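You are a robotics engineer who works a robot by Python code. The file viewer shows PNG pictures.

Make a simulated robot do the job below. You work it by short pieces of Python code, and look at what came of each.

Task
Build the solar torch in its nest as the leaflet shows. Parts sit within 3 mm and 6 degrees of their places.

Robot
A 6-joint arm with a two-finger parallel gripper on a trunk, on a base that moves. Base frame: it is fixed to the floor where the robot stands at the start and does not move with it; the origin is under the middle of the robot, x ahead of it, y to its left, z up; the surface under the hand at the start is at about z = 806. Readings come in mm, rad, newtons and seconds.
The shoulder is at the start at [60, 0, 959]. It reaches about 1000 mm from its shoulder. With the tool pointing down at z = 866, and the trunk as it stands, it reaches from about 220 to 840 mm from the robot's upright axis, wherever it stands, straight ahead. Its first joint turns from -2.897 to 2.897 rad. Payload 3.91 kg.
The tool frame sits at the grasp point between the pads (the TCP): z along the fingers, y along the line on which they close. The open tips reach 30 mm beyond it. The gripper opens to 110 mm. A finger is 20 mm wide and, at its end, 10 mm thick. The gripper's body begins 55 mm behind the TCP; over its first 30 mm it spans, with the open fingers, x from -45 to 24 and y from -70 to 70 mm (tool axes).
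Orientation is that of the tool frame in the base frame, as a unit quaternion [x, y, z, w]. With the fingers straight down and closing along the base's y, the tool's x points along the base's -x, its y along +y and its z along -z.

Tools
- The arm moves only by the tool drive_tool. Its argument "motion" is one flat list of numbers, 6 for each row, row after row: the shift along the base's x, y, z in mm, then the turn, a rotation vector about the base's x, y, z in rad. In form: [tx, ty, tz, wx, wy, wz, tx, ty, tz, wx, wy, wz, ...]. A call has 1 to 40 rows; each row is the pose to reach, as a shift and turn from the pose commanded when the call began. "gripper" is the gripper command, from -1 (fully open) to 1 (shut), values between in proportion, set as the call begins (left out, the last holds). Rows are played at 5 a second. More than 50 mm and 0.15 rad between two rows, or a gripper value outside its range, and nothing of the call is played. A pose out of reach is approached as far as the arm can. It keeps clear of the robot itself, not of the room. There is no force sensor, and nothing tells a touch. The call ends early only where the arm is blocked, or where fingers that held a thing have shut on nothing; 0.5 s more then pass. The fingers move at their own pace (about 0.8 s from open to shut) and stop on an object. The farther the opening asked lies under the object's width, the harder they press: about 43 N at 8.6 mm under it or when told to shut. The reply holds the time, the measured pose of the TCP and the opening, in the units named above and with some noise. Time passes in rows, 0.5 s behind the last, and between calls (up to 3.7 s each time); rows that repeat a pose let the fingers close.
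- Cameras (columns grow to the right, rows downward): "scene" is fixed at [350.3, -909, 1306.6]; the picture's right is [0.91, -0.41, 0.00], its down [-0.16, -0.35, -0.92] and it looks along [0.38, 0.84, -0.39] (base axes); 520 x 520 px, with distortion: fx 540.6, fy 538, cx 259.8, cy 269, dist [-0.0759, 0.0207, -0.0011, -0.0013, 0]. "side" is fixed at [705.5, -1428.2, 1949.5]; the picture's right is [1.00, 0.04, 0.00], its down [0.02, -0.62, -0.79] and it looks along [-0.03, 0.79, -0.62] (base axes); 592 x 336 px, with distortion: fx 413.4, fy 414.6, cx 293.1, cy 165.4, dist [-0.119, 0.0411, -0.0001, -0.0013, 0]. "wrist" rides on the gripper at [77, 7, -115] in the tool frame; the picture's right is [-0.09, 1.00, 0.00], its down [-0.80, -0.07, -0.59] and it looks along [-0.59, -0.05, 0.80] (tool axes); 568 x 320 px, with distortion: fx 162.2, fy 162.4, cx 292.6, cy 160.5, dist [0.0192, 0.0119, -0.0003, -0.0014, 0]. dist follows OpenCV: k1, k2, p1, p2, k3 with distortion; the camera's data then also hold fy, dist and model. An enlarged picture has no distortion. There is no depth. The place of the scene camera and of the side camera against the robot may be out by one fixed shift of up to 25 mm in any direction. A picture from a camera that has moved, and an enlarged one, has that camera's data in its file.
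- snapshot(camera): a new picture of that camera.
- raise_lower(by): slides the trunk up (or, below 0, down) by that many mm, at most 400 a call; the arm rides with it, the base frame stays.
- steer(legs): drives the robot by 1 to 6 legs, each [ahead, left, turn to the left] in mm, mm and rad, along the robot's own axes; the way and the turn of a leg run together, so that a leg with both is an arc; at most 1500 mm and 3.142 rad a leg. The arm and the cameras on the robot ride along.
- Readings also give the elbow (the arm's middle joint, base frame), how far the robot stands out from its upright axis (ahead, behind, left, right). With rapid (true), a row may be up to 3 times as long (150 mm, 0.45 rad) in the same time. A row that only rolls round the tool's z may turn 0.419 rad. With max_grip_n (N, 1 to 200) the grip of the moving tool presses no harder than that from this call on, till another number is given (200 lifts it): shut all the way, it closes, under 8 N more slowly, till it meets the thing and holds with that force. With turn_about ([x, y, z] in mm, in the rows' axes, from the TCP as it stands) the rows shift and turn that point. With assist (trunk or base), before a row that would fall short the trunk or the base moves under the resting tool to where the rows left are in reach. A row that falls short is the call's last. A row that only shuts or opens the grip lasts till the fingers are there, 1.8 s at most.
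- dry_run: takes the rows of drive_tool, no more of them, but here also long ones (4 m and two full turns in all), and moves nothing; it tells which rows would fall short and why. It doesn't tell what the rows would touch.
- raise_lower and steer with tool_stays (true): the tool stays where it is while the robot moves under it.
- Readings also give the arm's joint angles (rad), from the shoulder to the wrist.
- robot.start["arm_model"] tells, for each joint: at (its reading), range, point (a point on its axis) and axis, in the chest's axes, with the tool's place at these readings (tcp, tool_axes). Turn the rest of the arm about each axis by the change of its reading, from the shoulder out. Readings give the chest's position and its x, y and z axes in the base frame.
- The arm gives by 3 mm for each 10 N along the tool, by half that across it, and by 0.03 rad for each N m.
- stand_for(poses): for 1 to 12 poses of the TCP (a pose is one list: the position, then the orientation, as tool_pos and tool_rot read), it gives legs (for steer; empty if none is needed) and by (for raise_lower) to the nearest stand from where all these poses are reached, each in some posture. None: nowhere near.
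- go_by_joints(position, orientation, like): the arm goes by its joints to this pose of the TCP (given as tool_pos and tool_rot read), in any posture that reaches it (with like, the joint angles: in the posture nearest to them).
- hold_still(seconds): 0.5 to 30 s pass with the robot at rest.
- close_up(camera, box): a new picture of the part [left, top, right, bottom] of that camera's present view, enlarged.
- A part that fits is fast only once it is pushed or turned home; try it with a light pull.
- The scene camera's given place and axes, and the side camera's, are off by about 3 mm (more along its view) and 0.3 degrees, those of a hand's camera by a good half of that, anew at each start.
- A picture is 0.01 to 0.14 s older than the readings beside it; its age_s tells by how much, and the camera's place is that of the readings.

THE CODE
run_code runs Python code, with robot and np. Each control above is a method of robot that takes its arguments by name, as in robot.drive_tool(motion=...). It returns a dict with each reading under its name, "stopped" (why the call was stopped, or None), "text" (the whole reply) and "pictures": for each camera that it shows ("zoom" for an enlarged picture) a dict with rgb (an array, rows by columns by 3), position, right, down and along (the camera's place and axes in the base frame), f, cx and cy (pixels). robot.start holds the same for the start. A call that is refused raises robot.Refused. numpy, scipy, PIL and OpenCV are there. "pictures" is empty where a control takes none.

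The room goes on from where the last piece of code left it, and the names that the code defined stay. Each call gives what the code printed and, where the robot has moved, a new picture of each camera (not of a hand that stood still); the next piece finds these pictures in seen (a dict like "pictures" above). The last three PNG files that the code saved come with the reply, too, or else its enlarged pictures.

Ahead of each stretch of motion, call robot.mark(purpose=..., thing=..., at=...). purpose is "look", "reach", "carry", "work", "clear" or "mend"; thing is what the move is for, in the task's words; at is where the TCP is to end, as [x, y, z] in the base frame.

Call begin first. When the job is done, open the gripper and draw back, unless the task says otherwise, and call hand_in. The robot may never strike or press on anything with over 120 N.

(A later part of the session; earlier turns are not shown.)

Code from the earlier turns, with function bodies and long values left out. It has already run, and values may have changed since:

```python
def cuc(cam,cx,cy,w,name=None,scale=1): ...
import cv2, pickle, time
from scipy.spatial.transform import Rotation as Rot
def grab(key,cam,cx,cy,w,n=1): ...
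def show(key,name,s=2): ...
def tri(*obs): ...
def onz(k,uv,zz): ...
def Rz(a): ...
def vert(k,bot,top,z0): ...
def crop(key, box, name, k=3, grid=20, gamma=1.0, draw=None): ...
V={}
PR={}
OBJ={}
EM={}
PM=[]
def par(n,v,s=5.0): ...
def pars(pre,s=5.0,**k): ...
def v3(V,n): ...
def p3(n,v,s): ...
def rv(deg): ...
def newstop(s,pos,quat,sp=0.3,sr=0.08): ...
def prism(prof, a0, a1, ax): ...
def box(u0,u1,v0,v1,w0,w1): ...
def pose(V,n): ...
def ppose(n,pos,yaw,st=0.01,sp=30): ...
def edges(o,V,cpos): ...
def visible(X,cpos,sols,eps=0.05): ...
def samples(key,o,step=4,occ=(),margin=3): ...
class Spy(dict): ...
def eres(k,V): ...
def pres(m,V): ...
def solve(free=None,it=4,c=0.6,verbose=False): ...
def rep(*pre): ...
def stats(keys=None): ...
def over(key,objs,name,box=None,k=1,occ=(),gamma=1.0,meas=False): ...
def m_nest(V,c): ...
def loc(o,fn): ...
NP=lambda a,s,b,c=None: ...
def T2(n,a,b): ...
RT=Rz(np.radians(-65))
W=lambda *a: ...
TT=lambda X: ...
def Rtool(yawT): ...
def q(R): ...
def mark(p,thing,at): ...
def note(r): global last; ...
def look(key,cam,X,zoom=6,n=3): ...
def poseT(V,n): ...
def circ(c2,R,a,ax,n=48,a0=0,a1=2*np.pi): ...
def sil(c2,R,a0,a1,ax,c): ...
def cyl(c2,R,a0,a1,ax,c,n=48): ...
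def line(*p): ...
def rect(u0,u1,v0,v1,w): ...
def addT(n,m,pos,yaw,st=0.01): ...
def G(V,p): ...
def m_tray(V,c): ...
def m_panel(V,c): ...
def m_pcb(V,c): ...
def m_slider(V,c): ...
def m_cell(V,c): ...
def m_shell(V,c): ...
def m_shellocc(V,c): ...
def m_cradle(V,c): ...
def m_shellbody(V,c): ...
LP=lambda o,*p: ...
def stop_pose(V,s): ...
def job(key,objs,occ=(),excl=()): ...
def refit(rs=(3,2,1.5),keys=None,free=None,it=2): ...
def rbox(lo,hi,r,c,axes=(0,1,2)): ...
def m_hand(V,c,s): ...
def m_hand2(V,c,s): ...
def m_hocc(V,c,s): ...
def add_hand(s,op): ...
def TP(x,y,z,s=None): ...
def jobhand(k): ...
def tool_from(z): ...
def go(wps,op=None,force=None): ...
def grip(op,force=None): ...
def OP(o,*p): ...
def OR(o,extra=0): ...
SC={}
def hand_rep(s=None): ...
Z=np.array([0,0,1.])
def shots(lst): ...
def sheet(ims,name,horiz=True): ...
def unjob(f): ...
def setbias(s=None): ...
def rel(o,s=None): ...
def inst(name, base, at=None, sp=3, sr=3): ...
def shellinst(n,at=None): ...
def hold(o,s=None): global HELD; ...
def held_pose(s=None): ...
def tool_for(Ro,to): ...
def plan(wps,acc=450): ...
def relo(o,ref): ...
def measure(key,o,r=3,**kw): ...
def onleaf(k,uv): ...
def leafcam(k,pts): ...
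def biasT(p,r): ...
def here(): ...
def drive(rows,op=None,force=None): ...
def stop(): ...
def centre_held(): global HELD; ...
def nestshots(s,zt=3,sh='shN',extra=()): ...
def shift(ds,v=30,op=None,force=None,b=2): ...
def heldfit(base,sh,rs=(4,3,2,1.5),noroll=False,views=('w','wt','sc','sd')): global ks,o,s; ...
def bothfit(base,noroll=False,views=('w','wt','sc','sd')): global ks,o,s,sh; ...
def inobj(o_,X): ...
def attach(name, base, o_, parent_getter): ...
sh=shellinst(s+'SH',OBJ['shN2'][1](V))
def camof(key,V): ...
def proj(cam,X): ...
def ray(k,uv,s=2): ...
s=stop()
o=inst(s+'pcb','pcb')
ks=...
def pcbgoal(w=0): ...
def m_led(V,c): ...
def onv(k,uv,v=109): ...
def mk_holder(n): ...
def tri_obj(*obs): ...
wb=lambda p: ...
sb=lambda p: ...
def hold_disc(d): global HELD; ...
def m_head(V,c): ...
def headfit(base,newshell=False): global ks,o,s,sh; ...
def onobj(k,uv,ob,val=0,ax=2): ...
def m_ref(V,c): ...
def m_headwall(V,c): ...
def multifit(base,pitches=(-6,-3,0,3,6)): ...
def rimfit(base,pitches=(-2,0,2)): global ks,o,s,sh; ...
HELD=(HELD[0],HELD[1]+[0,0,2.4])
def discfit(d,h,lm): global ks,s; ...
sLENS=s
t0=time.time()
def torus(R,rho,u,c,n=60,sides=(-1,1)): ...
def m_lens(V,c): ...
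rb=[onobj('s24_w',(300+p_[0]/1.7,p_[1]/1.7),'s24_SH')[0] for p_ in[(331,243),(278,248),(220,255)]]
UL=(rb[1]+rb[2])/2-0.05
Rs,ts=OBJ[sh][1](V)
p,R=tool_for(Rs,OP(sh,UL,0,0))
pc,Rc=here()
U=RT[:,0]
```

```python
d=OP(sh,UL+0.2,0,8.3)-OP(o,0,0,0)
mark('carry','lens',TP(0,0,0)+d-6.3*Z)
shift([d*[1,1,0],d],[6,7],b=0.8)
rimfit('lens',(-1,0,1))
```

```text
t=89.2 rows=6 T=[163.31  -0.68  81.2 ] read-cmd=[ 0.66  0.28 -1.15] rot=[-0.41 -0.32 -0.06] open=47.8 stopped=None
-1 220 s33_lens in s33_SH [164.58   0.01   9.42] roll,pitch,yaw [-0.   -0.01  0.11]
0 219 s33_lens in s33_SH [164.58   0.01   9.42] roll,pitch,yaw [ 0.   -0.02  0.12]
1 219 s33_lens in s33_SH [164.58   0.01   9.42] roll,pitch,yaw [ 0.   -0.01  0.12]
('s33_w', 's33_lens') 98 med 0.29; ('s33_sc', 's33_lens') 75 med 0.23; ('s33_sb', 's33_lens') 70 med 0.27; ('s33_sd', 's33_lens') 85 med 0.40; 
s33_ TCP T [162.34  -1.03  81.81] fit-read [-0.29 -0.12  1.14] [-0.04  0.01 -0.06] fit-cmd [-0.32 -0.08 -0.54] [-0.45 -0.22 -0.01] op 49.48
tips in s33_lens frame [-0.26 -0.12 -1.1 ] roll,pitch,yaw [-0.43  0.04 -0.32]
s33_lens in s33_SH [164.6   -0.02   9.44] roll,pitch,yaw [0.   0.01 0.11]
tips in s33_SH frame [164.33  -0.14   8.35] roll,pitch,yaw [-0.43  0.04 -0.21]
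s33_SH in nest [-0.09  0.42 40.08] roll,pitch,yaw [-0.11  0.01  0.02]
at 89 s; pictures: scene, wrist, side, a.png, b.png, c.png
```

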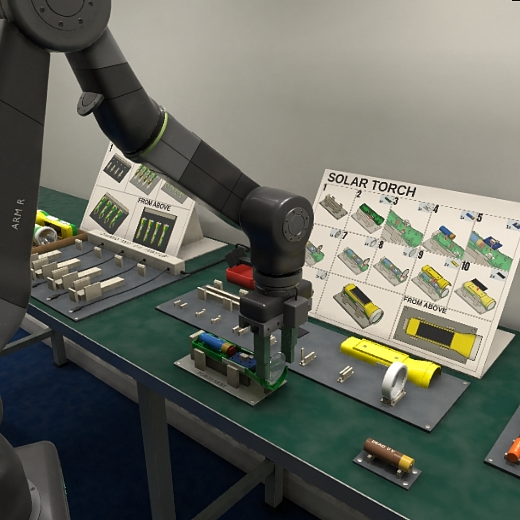

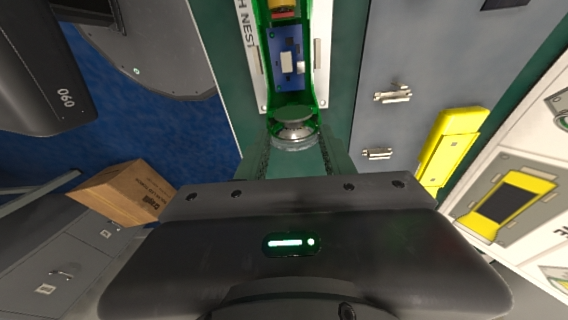

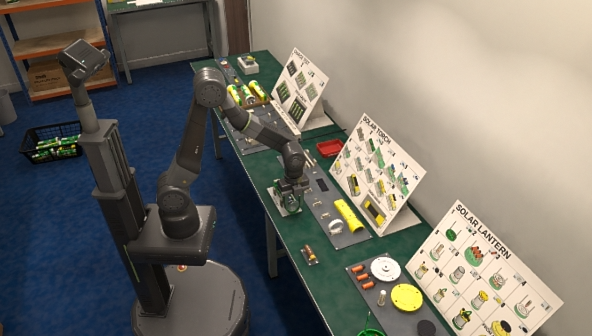

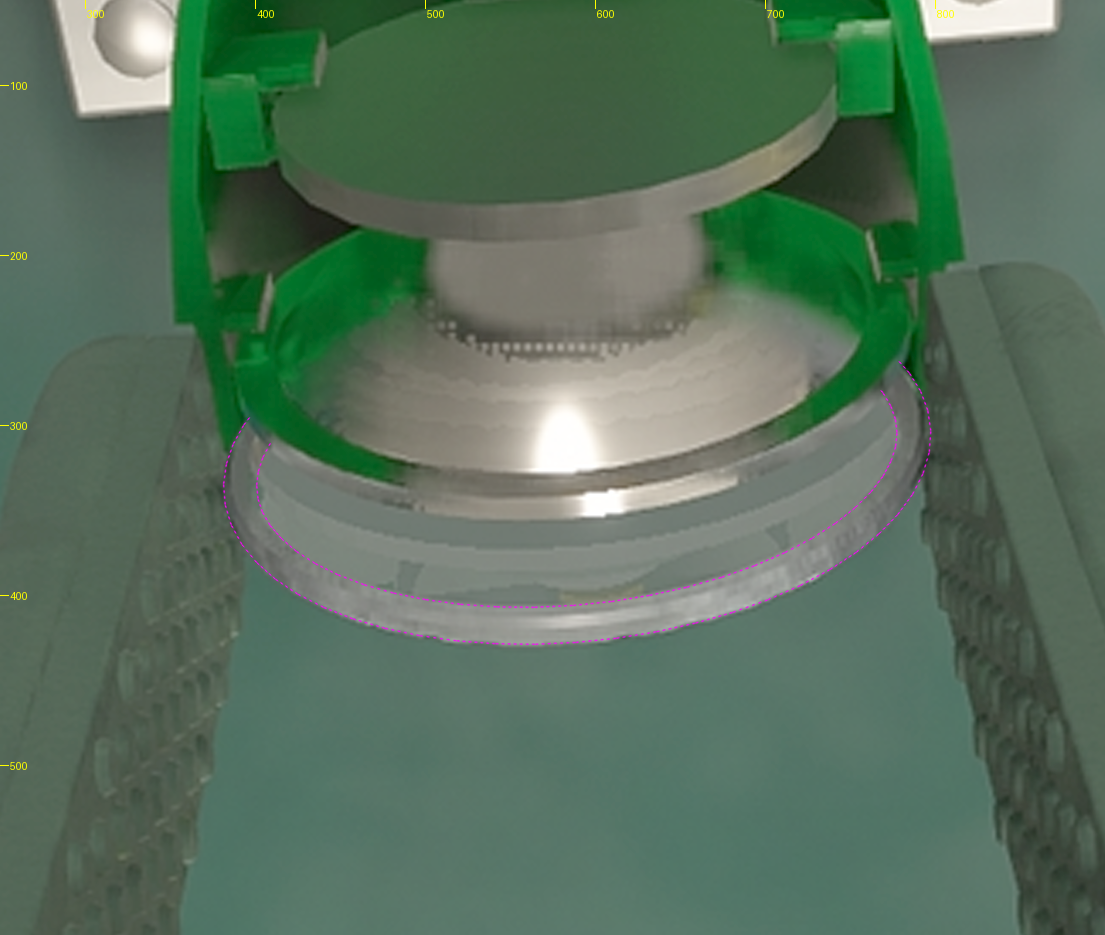

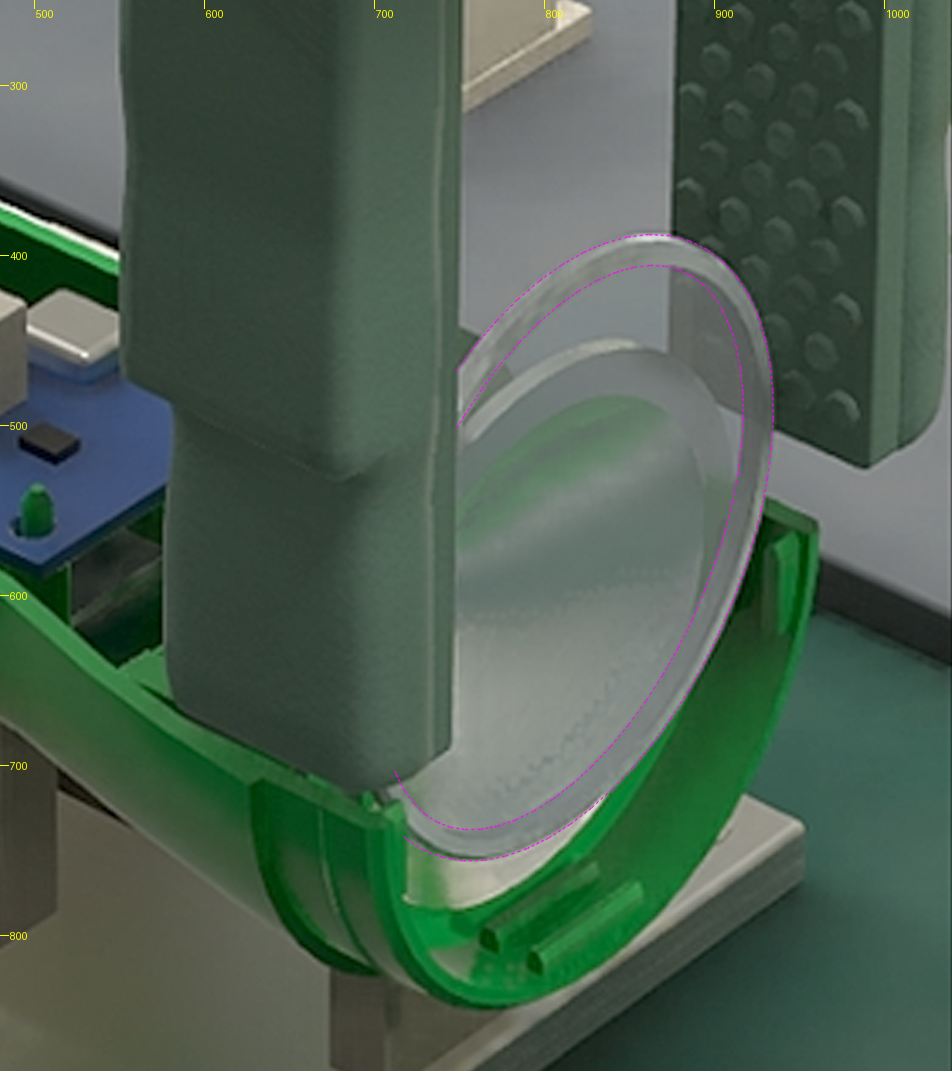

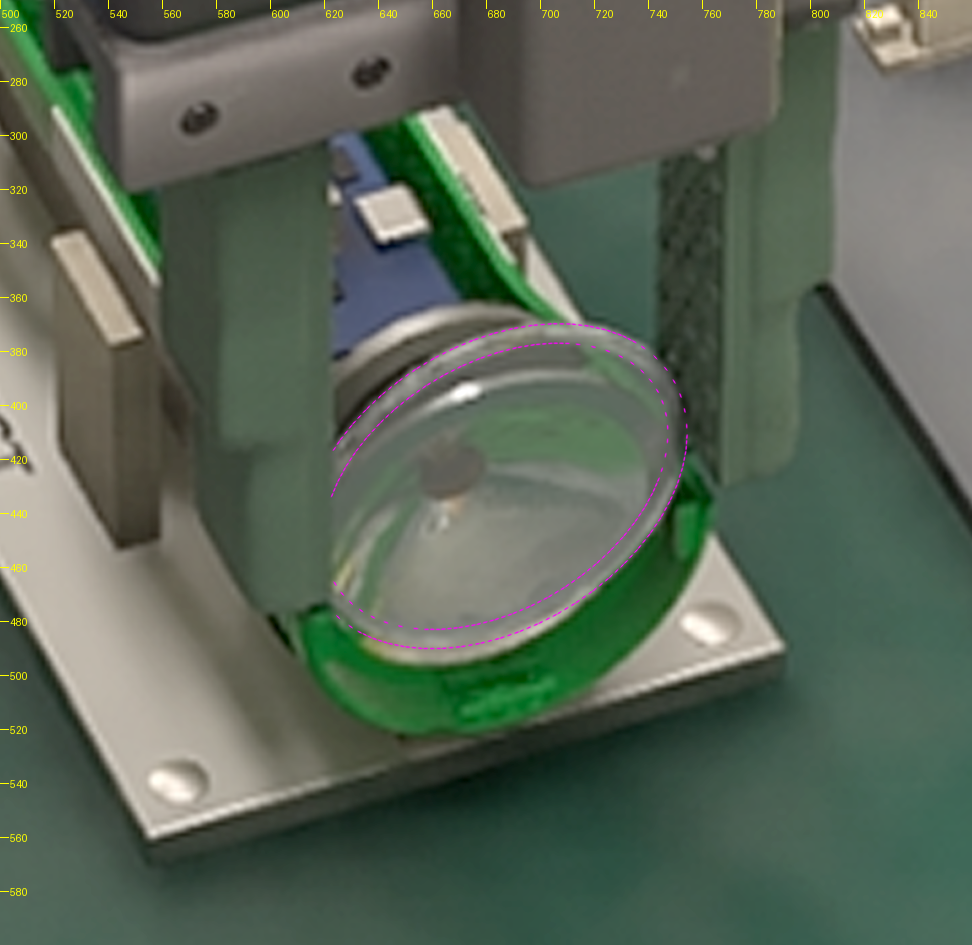

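```python
d=RT@[0.45,0,-7.1]
mark('carry','lens',TP(0,0,0)+d)
shift(d,9)
rimfit('lens',(-1,0,1))
```

```text
t=90.5 rows=6 T=[163.11  -1.36  74.6 ] read-cmd=[ 0.   -0.4  -0.65] rot=[-0.41 -0.32 -0.06] open=47.8 stopped=None
-1 243 s34_lens in s34_SH [165.06   0.15   2.54] roll,pitch,yaw [-0.   -0.04  0.35]
0 243 s34_lens in s34_SH [165.06   0.17   2.53] roll,pitch,yaw [-0.   -0.04  0.38]
1 243 s34_lens in s34_SH [165.06   0.15   2.54] roll,pitch,yaw [-0.   -0.04  0.35]
('s34_w', 's34_lens') 90 med 0.26; ('s34_sc', 's34_lens') 76 med 0.14; ('s34_sb', 's34_lens') 73 med 0.23; ('s34_sd', 's34_lens') 94 med 0.26; 
s34_ TCP T [162.94  -1.49  74.66] fit-read [ 0.39 -0.4   0.11] [-0.07 -0.05  0.02] fit-cmd [-0.17 -0.53 -0.6 ] [-0.47 -0.27 -0.  ] op 49.48
tips in s34_lens frame [-0.19 -0.17 -1.03] roll,pitch,yaw [-0.47 -0.18 -0.4 ]
s34_lens in s34_SH [165.04   0.18   2.5 ] roll,pitch,yaw [ 0.01 -0.03  0.37]
tips in s34_SH frame [164.85   0.01   1.47] roll,pitch,yaw [-0.46 -0.21 -0.03]
s34_SH in nest [ 0.01  0.34 40.41] roll,pitch,yaw [-0.1   0.22 -0.16]
at 91 s; pictures: scene, wrist, side, a.png, b.png, c.png
```

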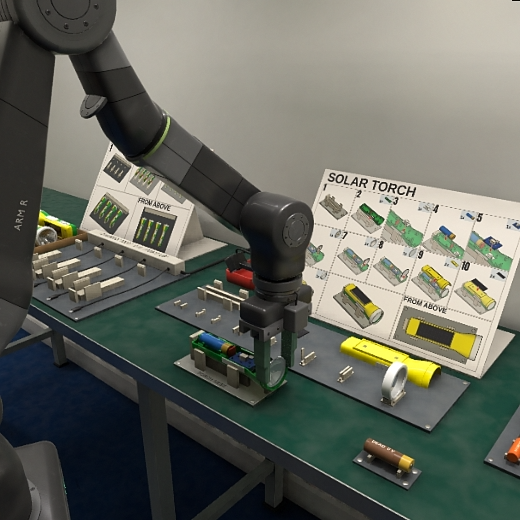

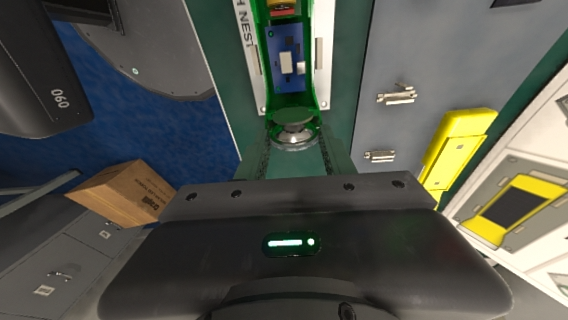

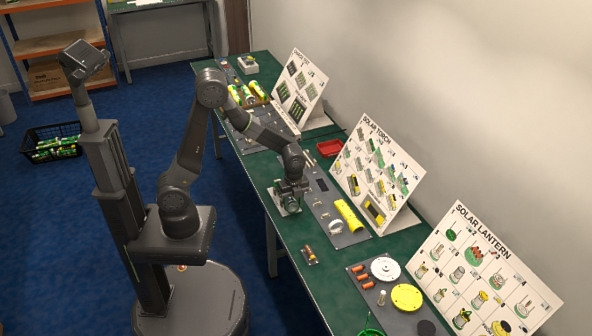

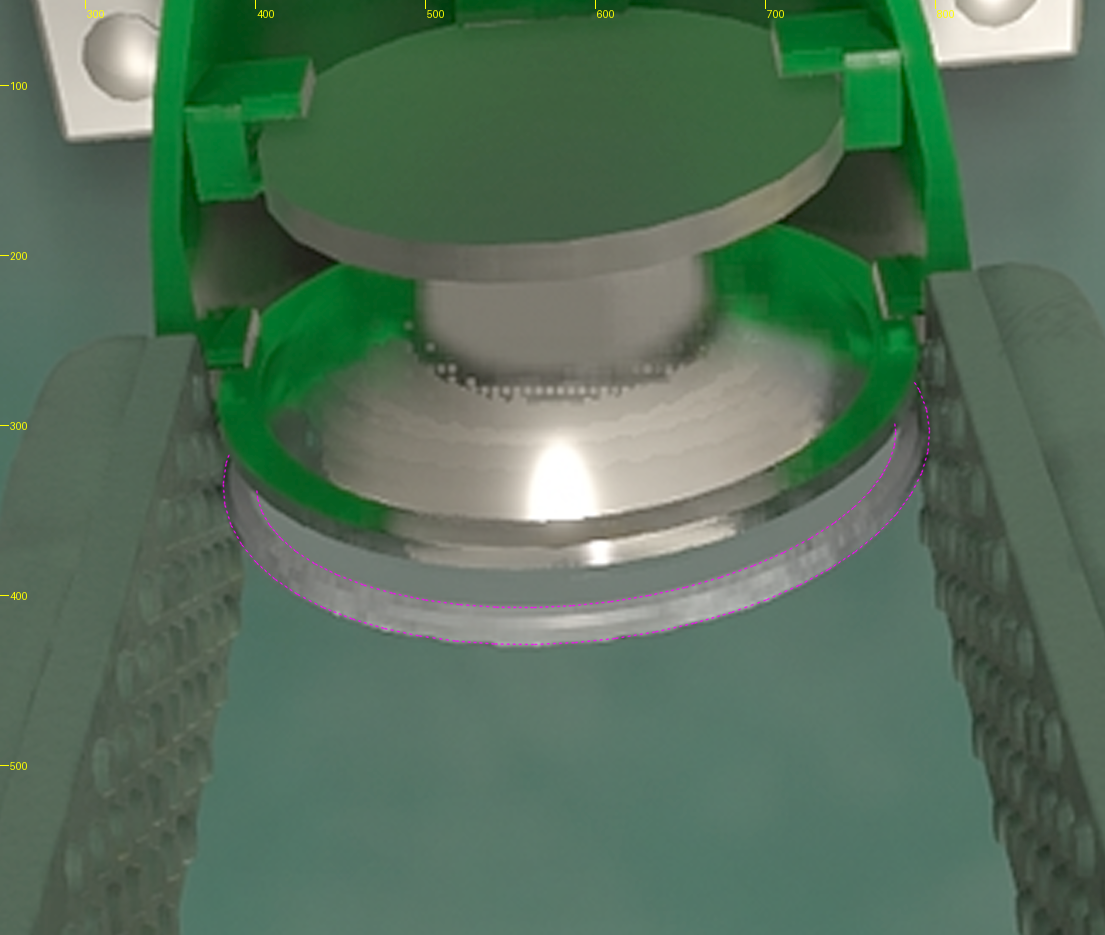

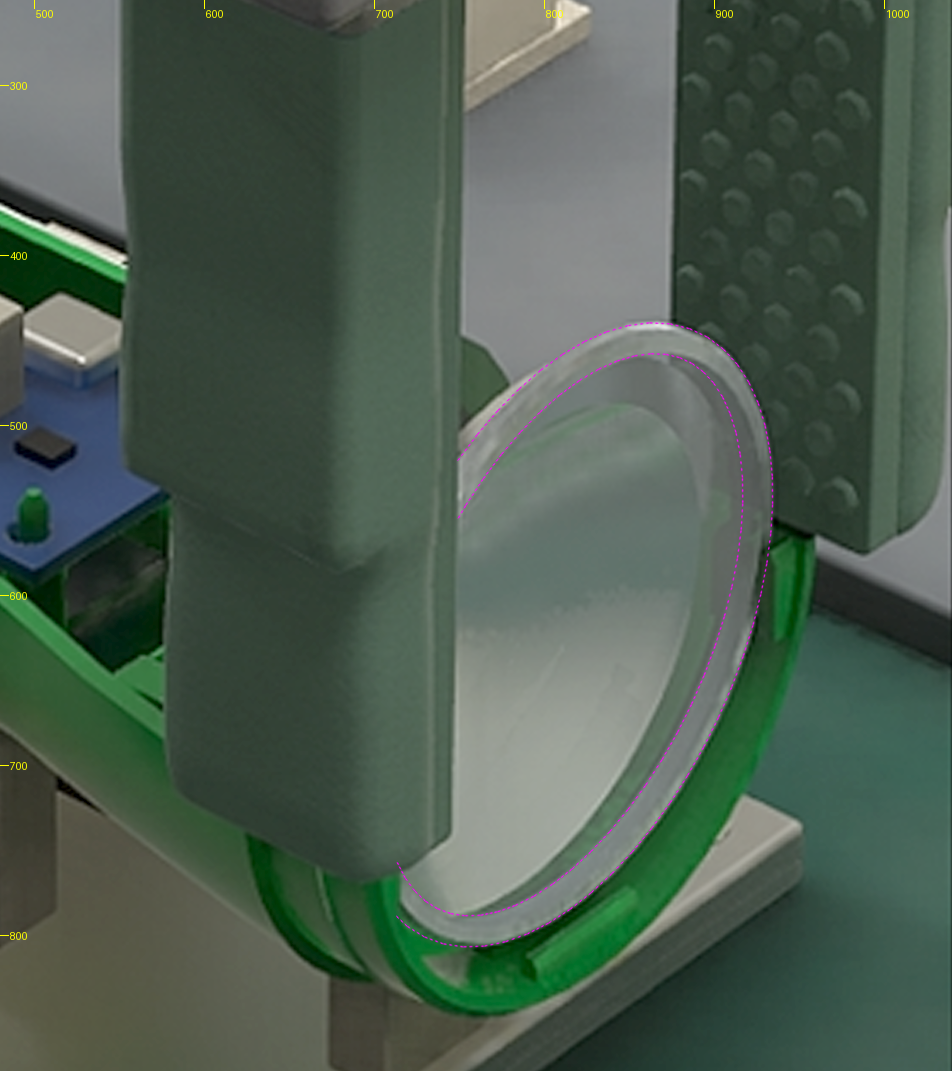

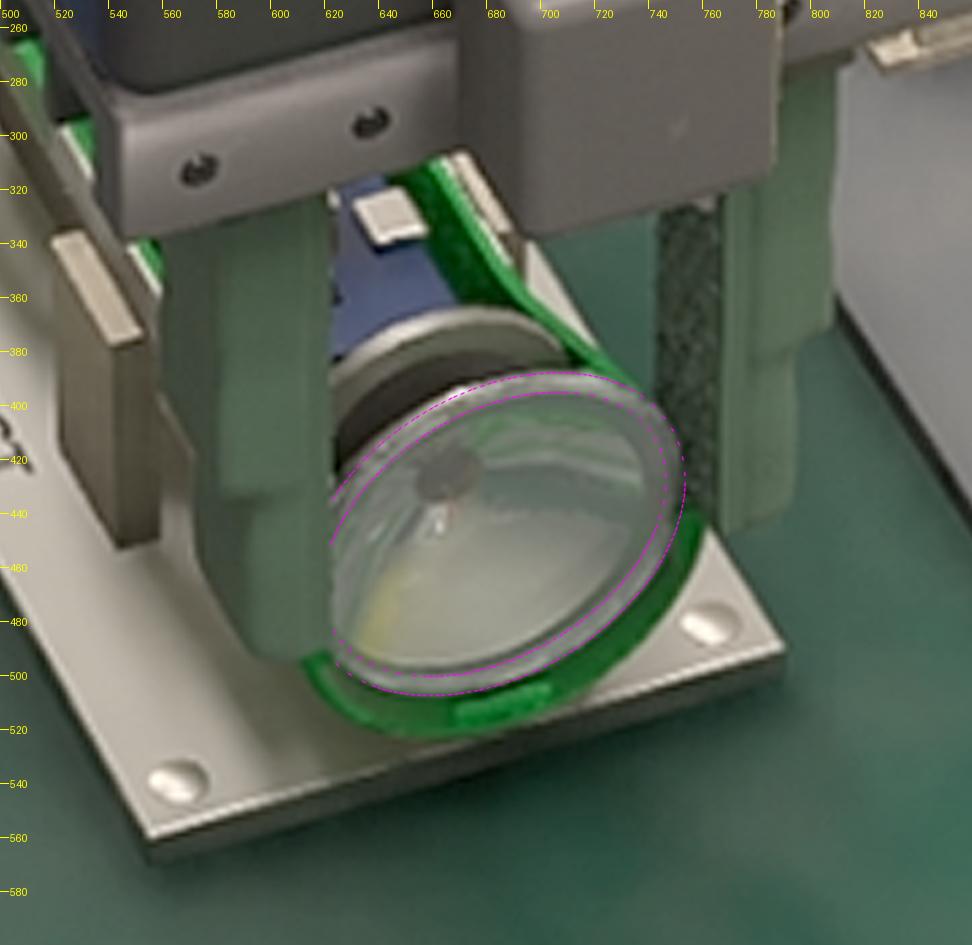

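```python
mark('clear','lens',here()[0])
grip(62)
HELD0=HELD;HELD=(HELD[0],HELD[1]+[0,0,3.0])
rimfit('lens',(-2,0,2))
```

```text
t=91.1 rows=1 T=[162.53  -1.42  74.7 ] read-cmd=[-0.58 -0.46 -0.55] rot=[-0.14  0.12 -0.06] open=61.8 stopped=None
-2 139 s35_lens in s35_SH [164.58   0.53  -1.75] roll,pitch,yaw [ 0.02 -2.4   0.57]
0 214 s35_lens in s35_SH [164.45   0.25  -0.87] roll,pitch,yaw [-0.    0.22  0.11]
2 239 s35_lens in s35_SH [164.72  -0.06  -0.57] roll,pitch,yaw [-0.    0.32  0.1 ]
('s35_w', 's35_lens') 77 med 0.32; ('s35_sc', 's35_lens') 81 med 0.21; ('s35_sb', 's35_lens') 88 med 0.23; ('s35_sd', 's35_lens') 105 med 0.22; 
s35_ TCP T [162.39  -1.44  74.  ] fit-read [-1.03  1.14 -0.1 ] [-0.04  0.01  0.04] fit-cmd [-0.72 -0.48 -1.25] [-0.13  0.1  -0.05] op 63.47
tips in s35_lens frame [-0.46  0.06  1.13] roll,pitch,yaw [-0.11  0.07 -0.34]
s35_lens in s35_SH [164.69  -0.04  -0.59] roll,pitch,yaw [-0.    0.28  0.12]
tips in s35_SH frame [164.24   0.02   0.54] roll,pitch,yaw [-0.11  0.36 -0.22]
s35_SH in nest [-0.11  0.12 40.1 ] roll,pitch,yaw [-0.11  0.02 -0.01]
at 91 s; pictures: scene, wrist, side, a.png, b.png, c.png
```

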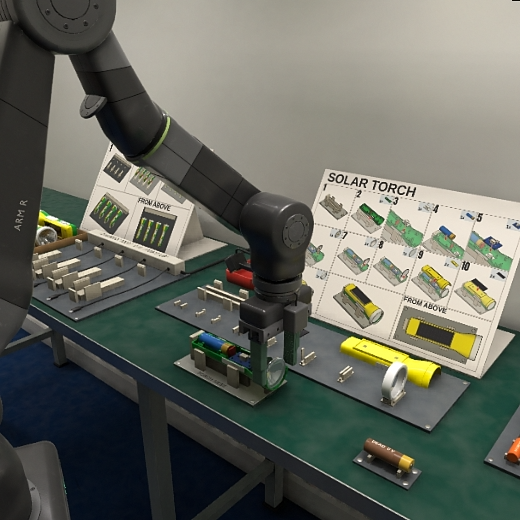

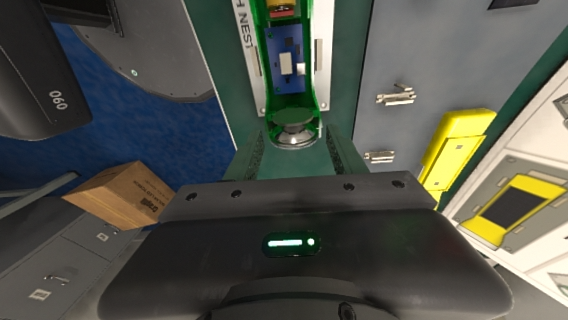

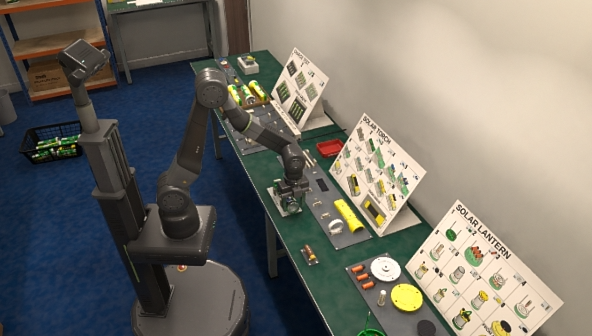

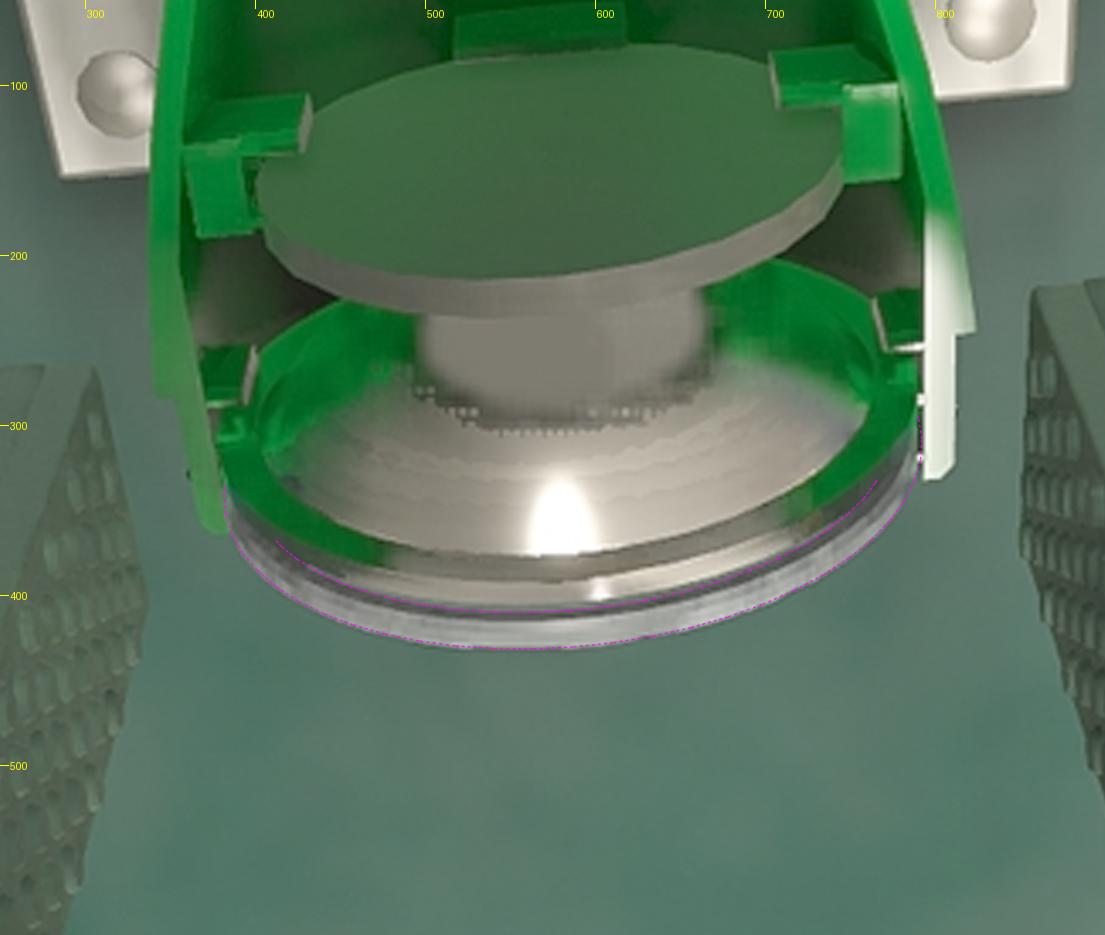

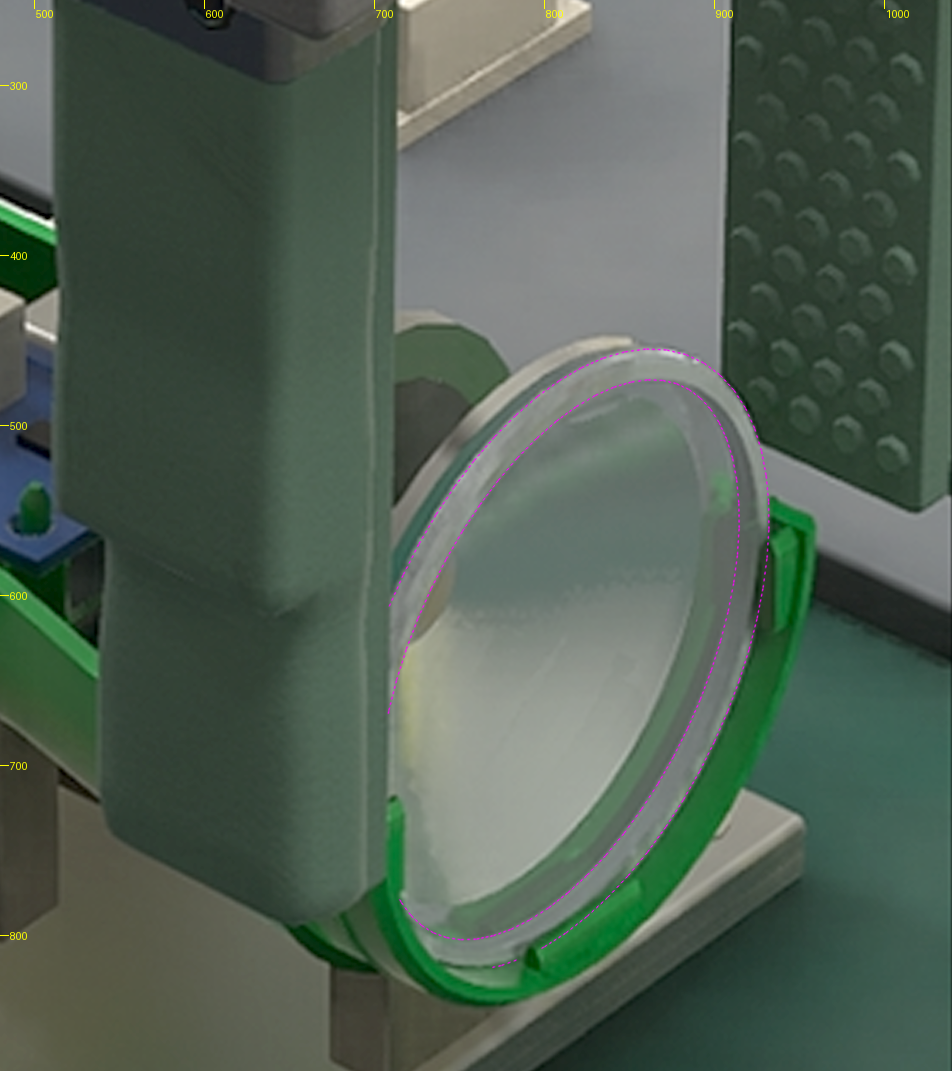

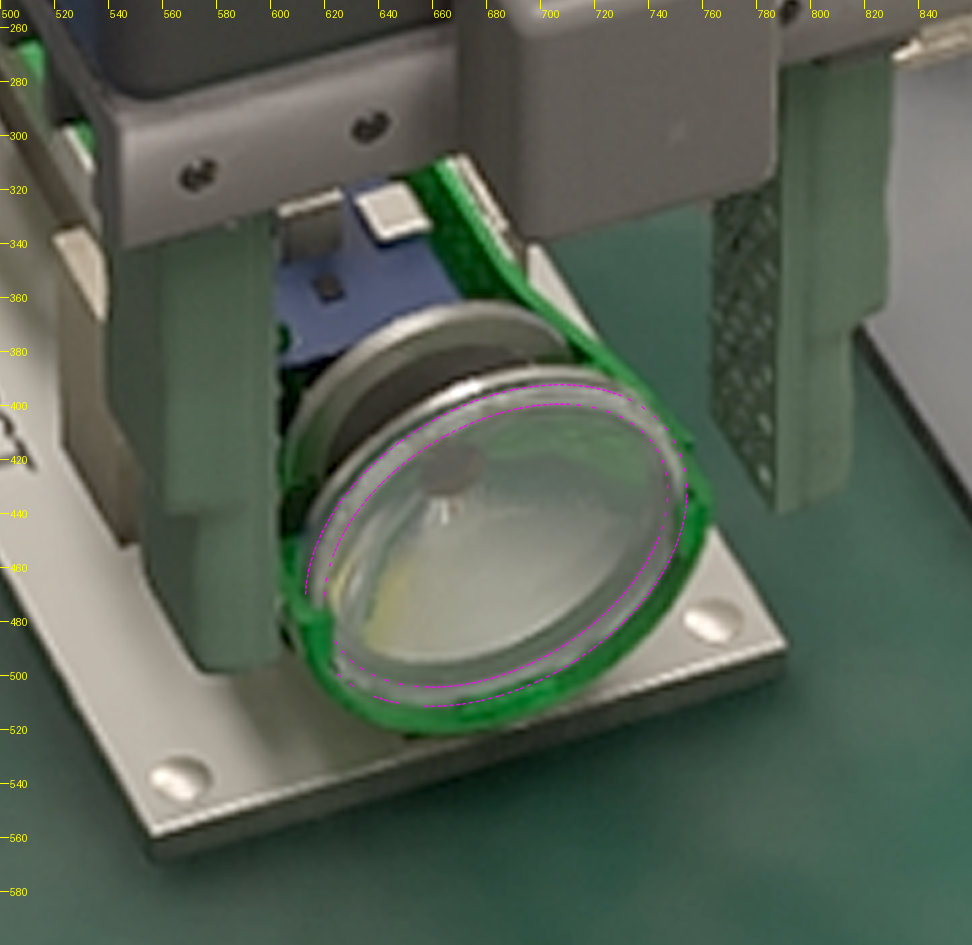

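```python
OBJ['lensS']=(lambda V,c:([cyl((0,0),24.4,-1.1,1.1,0,c,24)],[]),OBJ[o][1]);attach('lensP','lensS',o,None)
def m_top(V,c):
    g=G(V,'TP');h=G(V,'SH');S=[];L=[]
    S.append(box(g('f0'),g('f1'),-g('fv'),g('fv'),g('fb'),g('fh')))
    for k in(-1,1):
        S.append(box(h('g0'),h('g1'),k*20.0,k*g('gv'),0,g('gh')))
        L+=[line((5,k*h('vo'),0),(70,k*h('vo'),0)),line((160,k*h('R'),0),(167,k*h('R'),0))]
    L+=[circ((0,0),g('ri'),h('L'),0,24,0,np.pi),circ((0,0),g('r2'),g('st'),0,24,0,np.pi)]
    return S,L
def m_topc(V,c):
    g=G(V,'TP');return [],[rect(g(k)-g('cs'),g(k)+g('cs'),-g('cs'),g('cs'),g('cw')) for k in('c0','c1')]
def m_topocc(V,c):
    pr=[(-20.3,0.1),(20.3,0.1),(20.3,9),(18,13.5),(13,16.3),(-13,16.3),(-18,13.5),(-20.3,9)]
    return [prism(pr,0.3,122,0),np.concatenate([prism(pr,124,125,0),circ((0,0),27.9,152,0,12,0.01,np.pi-0.01),circ((0,0),27.9,158,0,12,0.01,np.pi-0.01)]),np.concatenate([circ((0,0),26.5,158,0,12,0.01,np.pi-0.01),circ((0,0),26.3,168.3,0,12,0.01,np.pi-0.01)])],[]
pars('TP',1.5,f0=24.6,f1=112.7,fv=18.2,fb=14,fh=18.6,gv=20.8,gh=9,ri=25.1,r2=28.3,st=158.3,c0=38.8,c1=98.7,cs=2.9,cw=16.9)
addT('top',m_top,[167.5,190.5,V['tray.z']],0.2)
def topinst(n,at=None):
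    if n!='top': inst(n,'top',at)
    OBJ[n+'c']=(m_topc,OBJ[n][1]);OBJ[n+'occ']=(m_topocc,OBJ[n][1]);return n
topinst('top')
TPp=lambda a,k,b,c_:loc('top',lambda V:[V['TP.'+a],k*V['TP.'+b],V['TP.'+c_]])
wt=sLENS+'wtop'
PM[:]=[('sc_lens',TPp('f0',-1,'fv','fh'),(247,212),1),('sc_lens',TPp('f0',1,'fv','fh'),(375,116),1),('sc_lens',TPp('f1',1,'fv','fh'),(920,322),1),('sc_lens',TPp('c0',0,'fv','cw'),(394,205),1),('sc_lens',TPp('c1',0,'fv','cw'),(769,349),1),
(wt,TPp('c0',0,'fv','cw'),(632,234),1),(wt,TPp('f0',1,'fv','fh'),(771,142),1),('sd_top',TPp('c1',0,'fv','cw'),(707,260),1),('sc_ring',LP('top',168.2,-26.8,0),(788,723),1),('sc_lens',LP('top',72.18,-20.8,0),(520,445),1)]
solve(['top.','TP']);PM[:]=[]
def jobtop(k,n,occ=(),excl=()): job(k,[n],[n+'occ',*occ],excl);job(k,[n+'c'],list(occ),excl)
jobtop('sc_lens','top',excl=[(590,385,912,860),(70,232,285,640)]);jobtop('sc_ring','top',excl=[(230,380,555,860)]);jobtop('sd_top','top');jobtop(wt,'top',['hbig_'+sLENS]);jobtop('s23_wtop','top',['hbig_s23_'])
refit((4,3,2,1.5,1.5),keys=['top','topc'],free=['top.','TP']);rep('top.','TP','tray.z');stats([k for k in EM if k[1] in('top','topc')])
over('sc_ring',['top','topc'],'a.png',(0,80,1000,780),1.2,occ=['topocc']);over(wt,['top','topc'],'b.png',(440,60,820,600),2,occ=['topocc']);over('s23_wtop',['top','topc'],'c.png',occ=['topocc'])
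```

```text
top. x=169.20(0.02) y=190.28(0.03) z=3.29(0.03) yaw=0.07(0.02) roll=0.00(0.01) pitch=0.00(0.01)
TP .f0=24.46(0.04) .f1=112.59(0.04) .fv=18.00(0.02) .fb=14.31(0.05) .fh=18.59(0.04) .gv=20.49(0.04) .gh=9.15(0.05) .ri=24.79(0.04) .r2=28.11(0.04) .st=158.25(0.03) .c0=38.40(0.04) .c1=98.57(0.04) .cs=3.05(0.02) .cw=16.73(0.03)
tray.z =2.79(0.08)
('sc_lens', 'top') 260 med 0.13; ('sc_lens', 'topc') 32 med 0.13; ('sc_ring', 'top') 296 med 0.09; ('sc_ring', 'topc') 32 med 0.06; ('sd_top', 'top') 208 med 0.26; ('sd_top', 'topc') 8 med 0.13; ('s31_wtop', 'top') 163 med 0.22; ('s31_wtop', 'topc') 18 med 0.22; ('s23_wtop', 'top') 233 med 0.15; ('s23_wtop', 'topc') 14 med 0.06;
at 91 s; pictures: a.png, b.png, c.png
```

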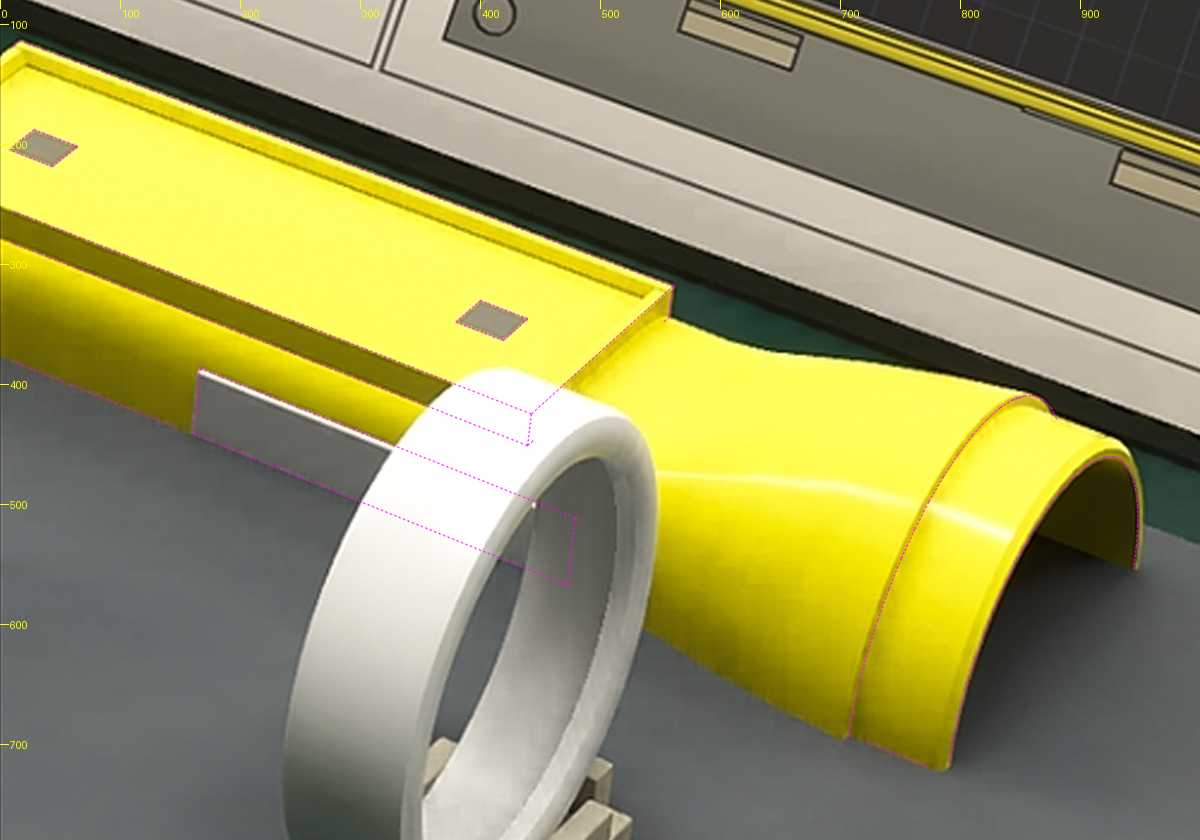

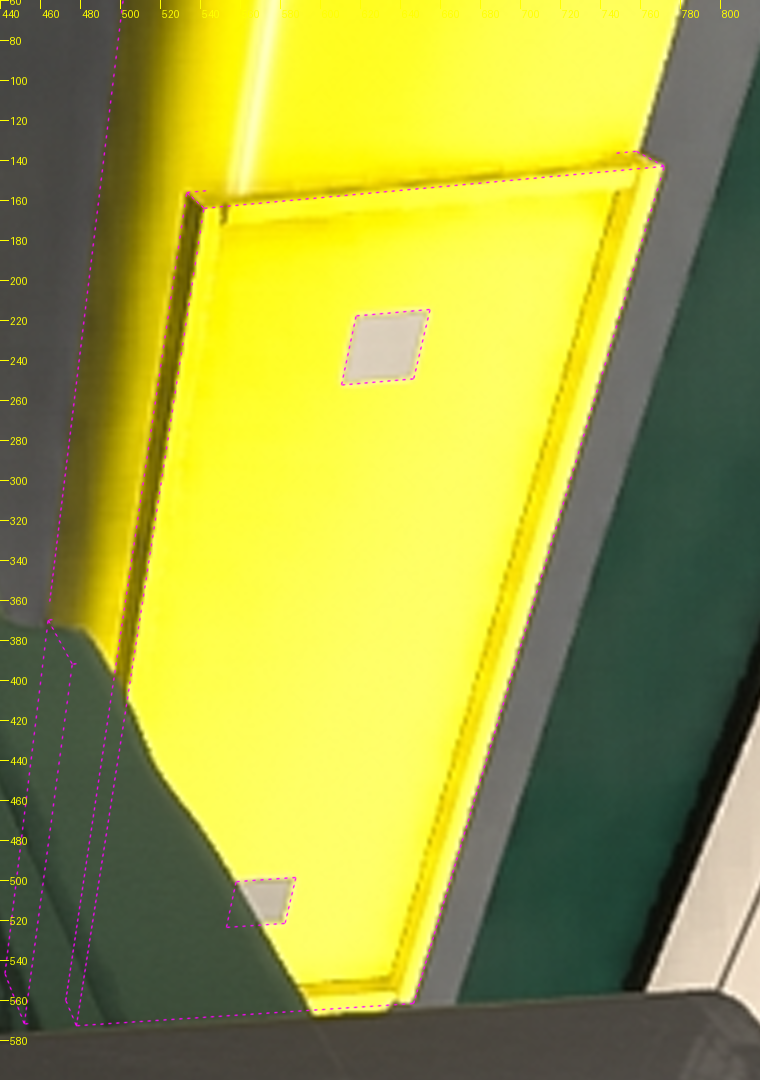

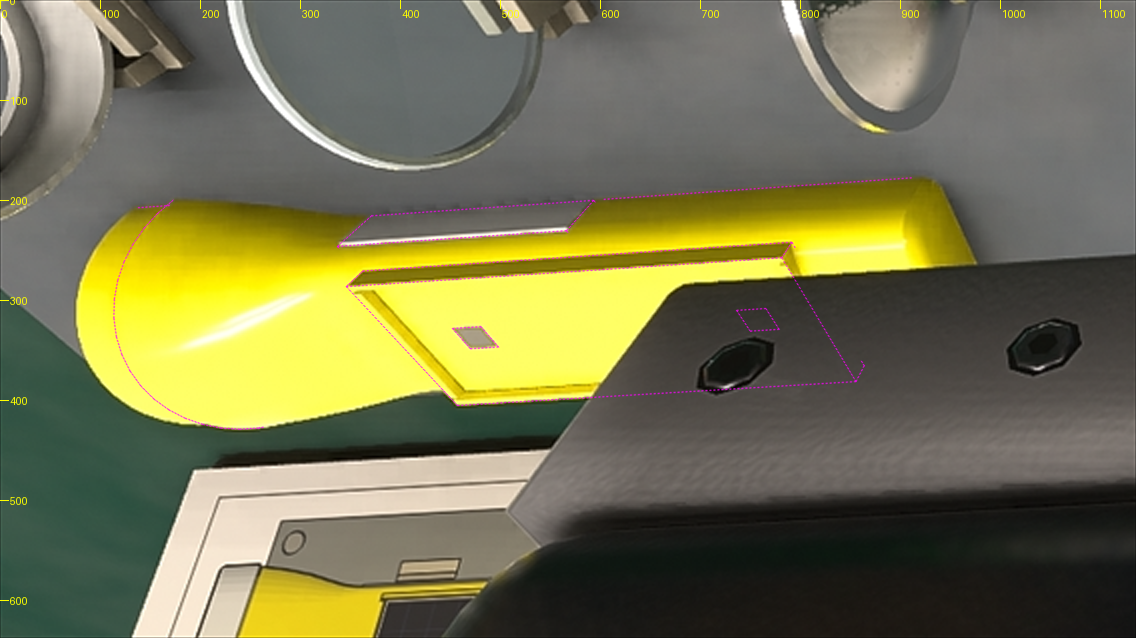

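```python
print('lower step',onobj('s24_w',(300+332/1.7,182/1.7),'s24_SH'),'top tail',onobj('s23_wtop',(958,225),'top'))
biasT([0.0,0.0,-1.3],[-0.3,-0.25,0.0]);pc,Rc=here()
g=OP('top',84,0,32.3);Rg=OR('top')
mark('reach','upper shell',g)
go([(pc+14*Z,Rc,70,3),(pc+50*Z,Rc,130,20),(g+72*Z,Rg,190,30),(g+26*Z,Rg,90,5),(g+8*Z,Rg,55,2),(g,Rg,20,0)])
s=stop()
ks=shots([('w','wrist',OP('top',55,0,15),2.8),('sc','scene',TP(0,0,5),5.2),('wp','wrist',OP('hlens',0,0,5),5),('wring','wrist',W(305,108,36),4.3)])
jobtop(s+'w','top',['hbig_'+s]);job(s+'wp',['hlens']);jobhand(s+'sc')
refit((8,5,3,2,1.5),keys=ks,free=[s]);hand_rep();stats([k for k in EM if k[0] in ks]);rel('top');sTOP=s
over(s+'w',['top','topc'],'a.png',occ=['hocc_'+s,'topocc']);show(s+'wring','b.png')
```

```text
lower step [157.89 -27.2    0.  ] top tail [ 0.   -7.11  0.  ]
t=94.8 rows=17 T=[252.81 190.06  36.1 ] read-cmd=[-0.39 -0.31 -0.79] rot=[-0.3  -0.25 -0.25] open=61.8 stopped=None
s36_ TCP T [252.74 189.81  35.7 ] fit-read [-0.3  -0.31 -0.47] [-0.08 -0.08 -0.18] fit-cmd [-0.46 -0.56 -1.19] [-0.34 -0.27 -0.4 ] op 63.24
('s36_w', 'top') 15 med 0.96; ('s36_w', 'topc') 7 med 1.00; ('s36_wp', 'hlens') 364 med 0.22; ('s36_sc', 'hand_s36_') 116 med 0.13; ('s36_sc', 'hand2_s36_') 81 med 0.21; 
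tips in top frame [83.55 -0.58  2.41] roll,pitch,yaw [-0.04 -0.02 -0.4 ]
at 95 s; pictures: scene, wrist, side, a.png, b.png
```

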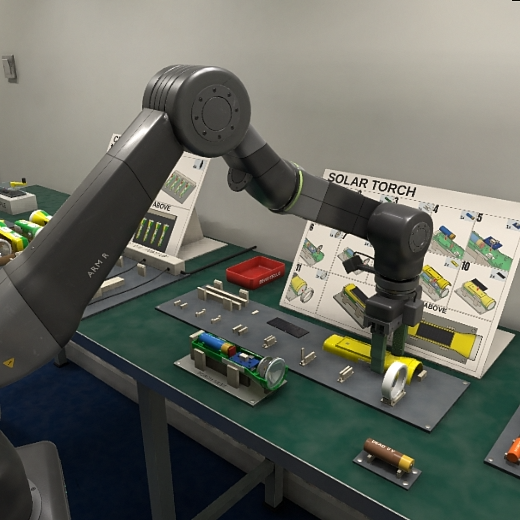

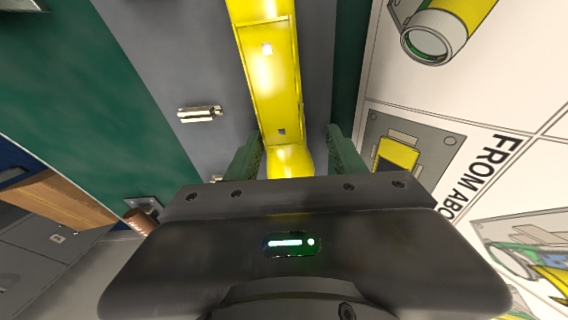

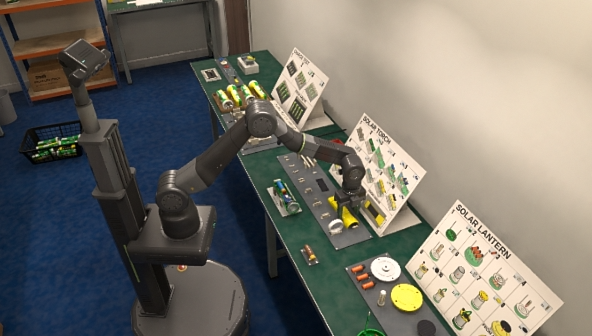

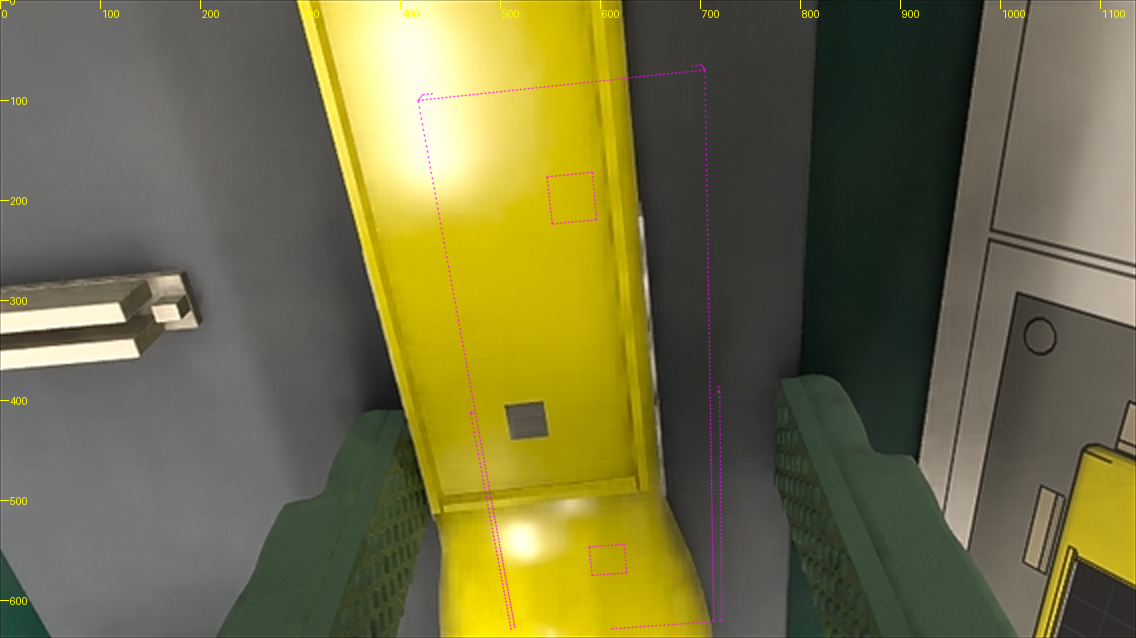

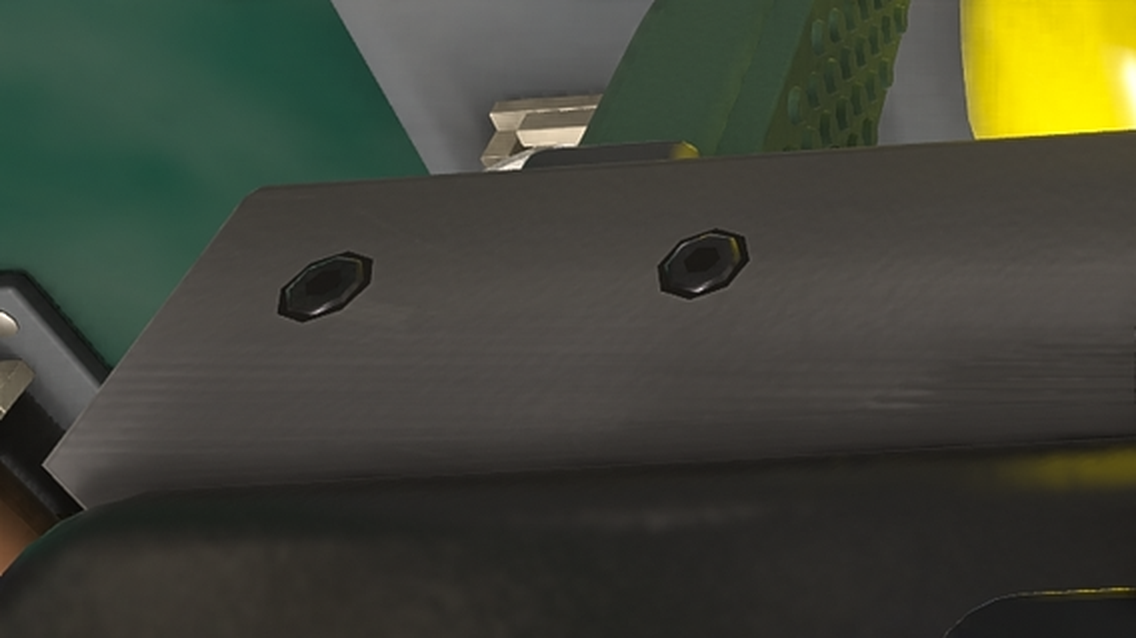

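```python
unjob(lambda k:k[0]==s+'w')
ks+=shots([('sc2','scene',OP('top',50,-10,10),4.5),('sd','side',OP('top',55,-10,10),6),('w2','wrist',OP('top',10,-12,15),2.8)])
print(onobj(s+'w',(526,419),'top',16.73),onobj(s+'w',(433,516),'top',18.6),onobj(s+'w',(652,490),'top',18.6),onobj(s+'w',(298,0),'top',18.6),onobj(s+'w',(621,0),'top',18.6))
show(s+'sc2','a.png');show(s+'sd','b.png');show(s+'w2','c.png')
```

```text
[ 70.48 -10.55  16.73] [ 85.71 -28.08  18.6 ] [84.1   8.41 18.6 ] [ 12.63 -29.98  18.6 ] [16.25  8.25 18.6 ]
at 95 s; pictures: a.png, b.png, c.png
```

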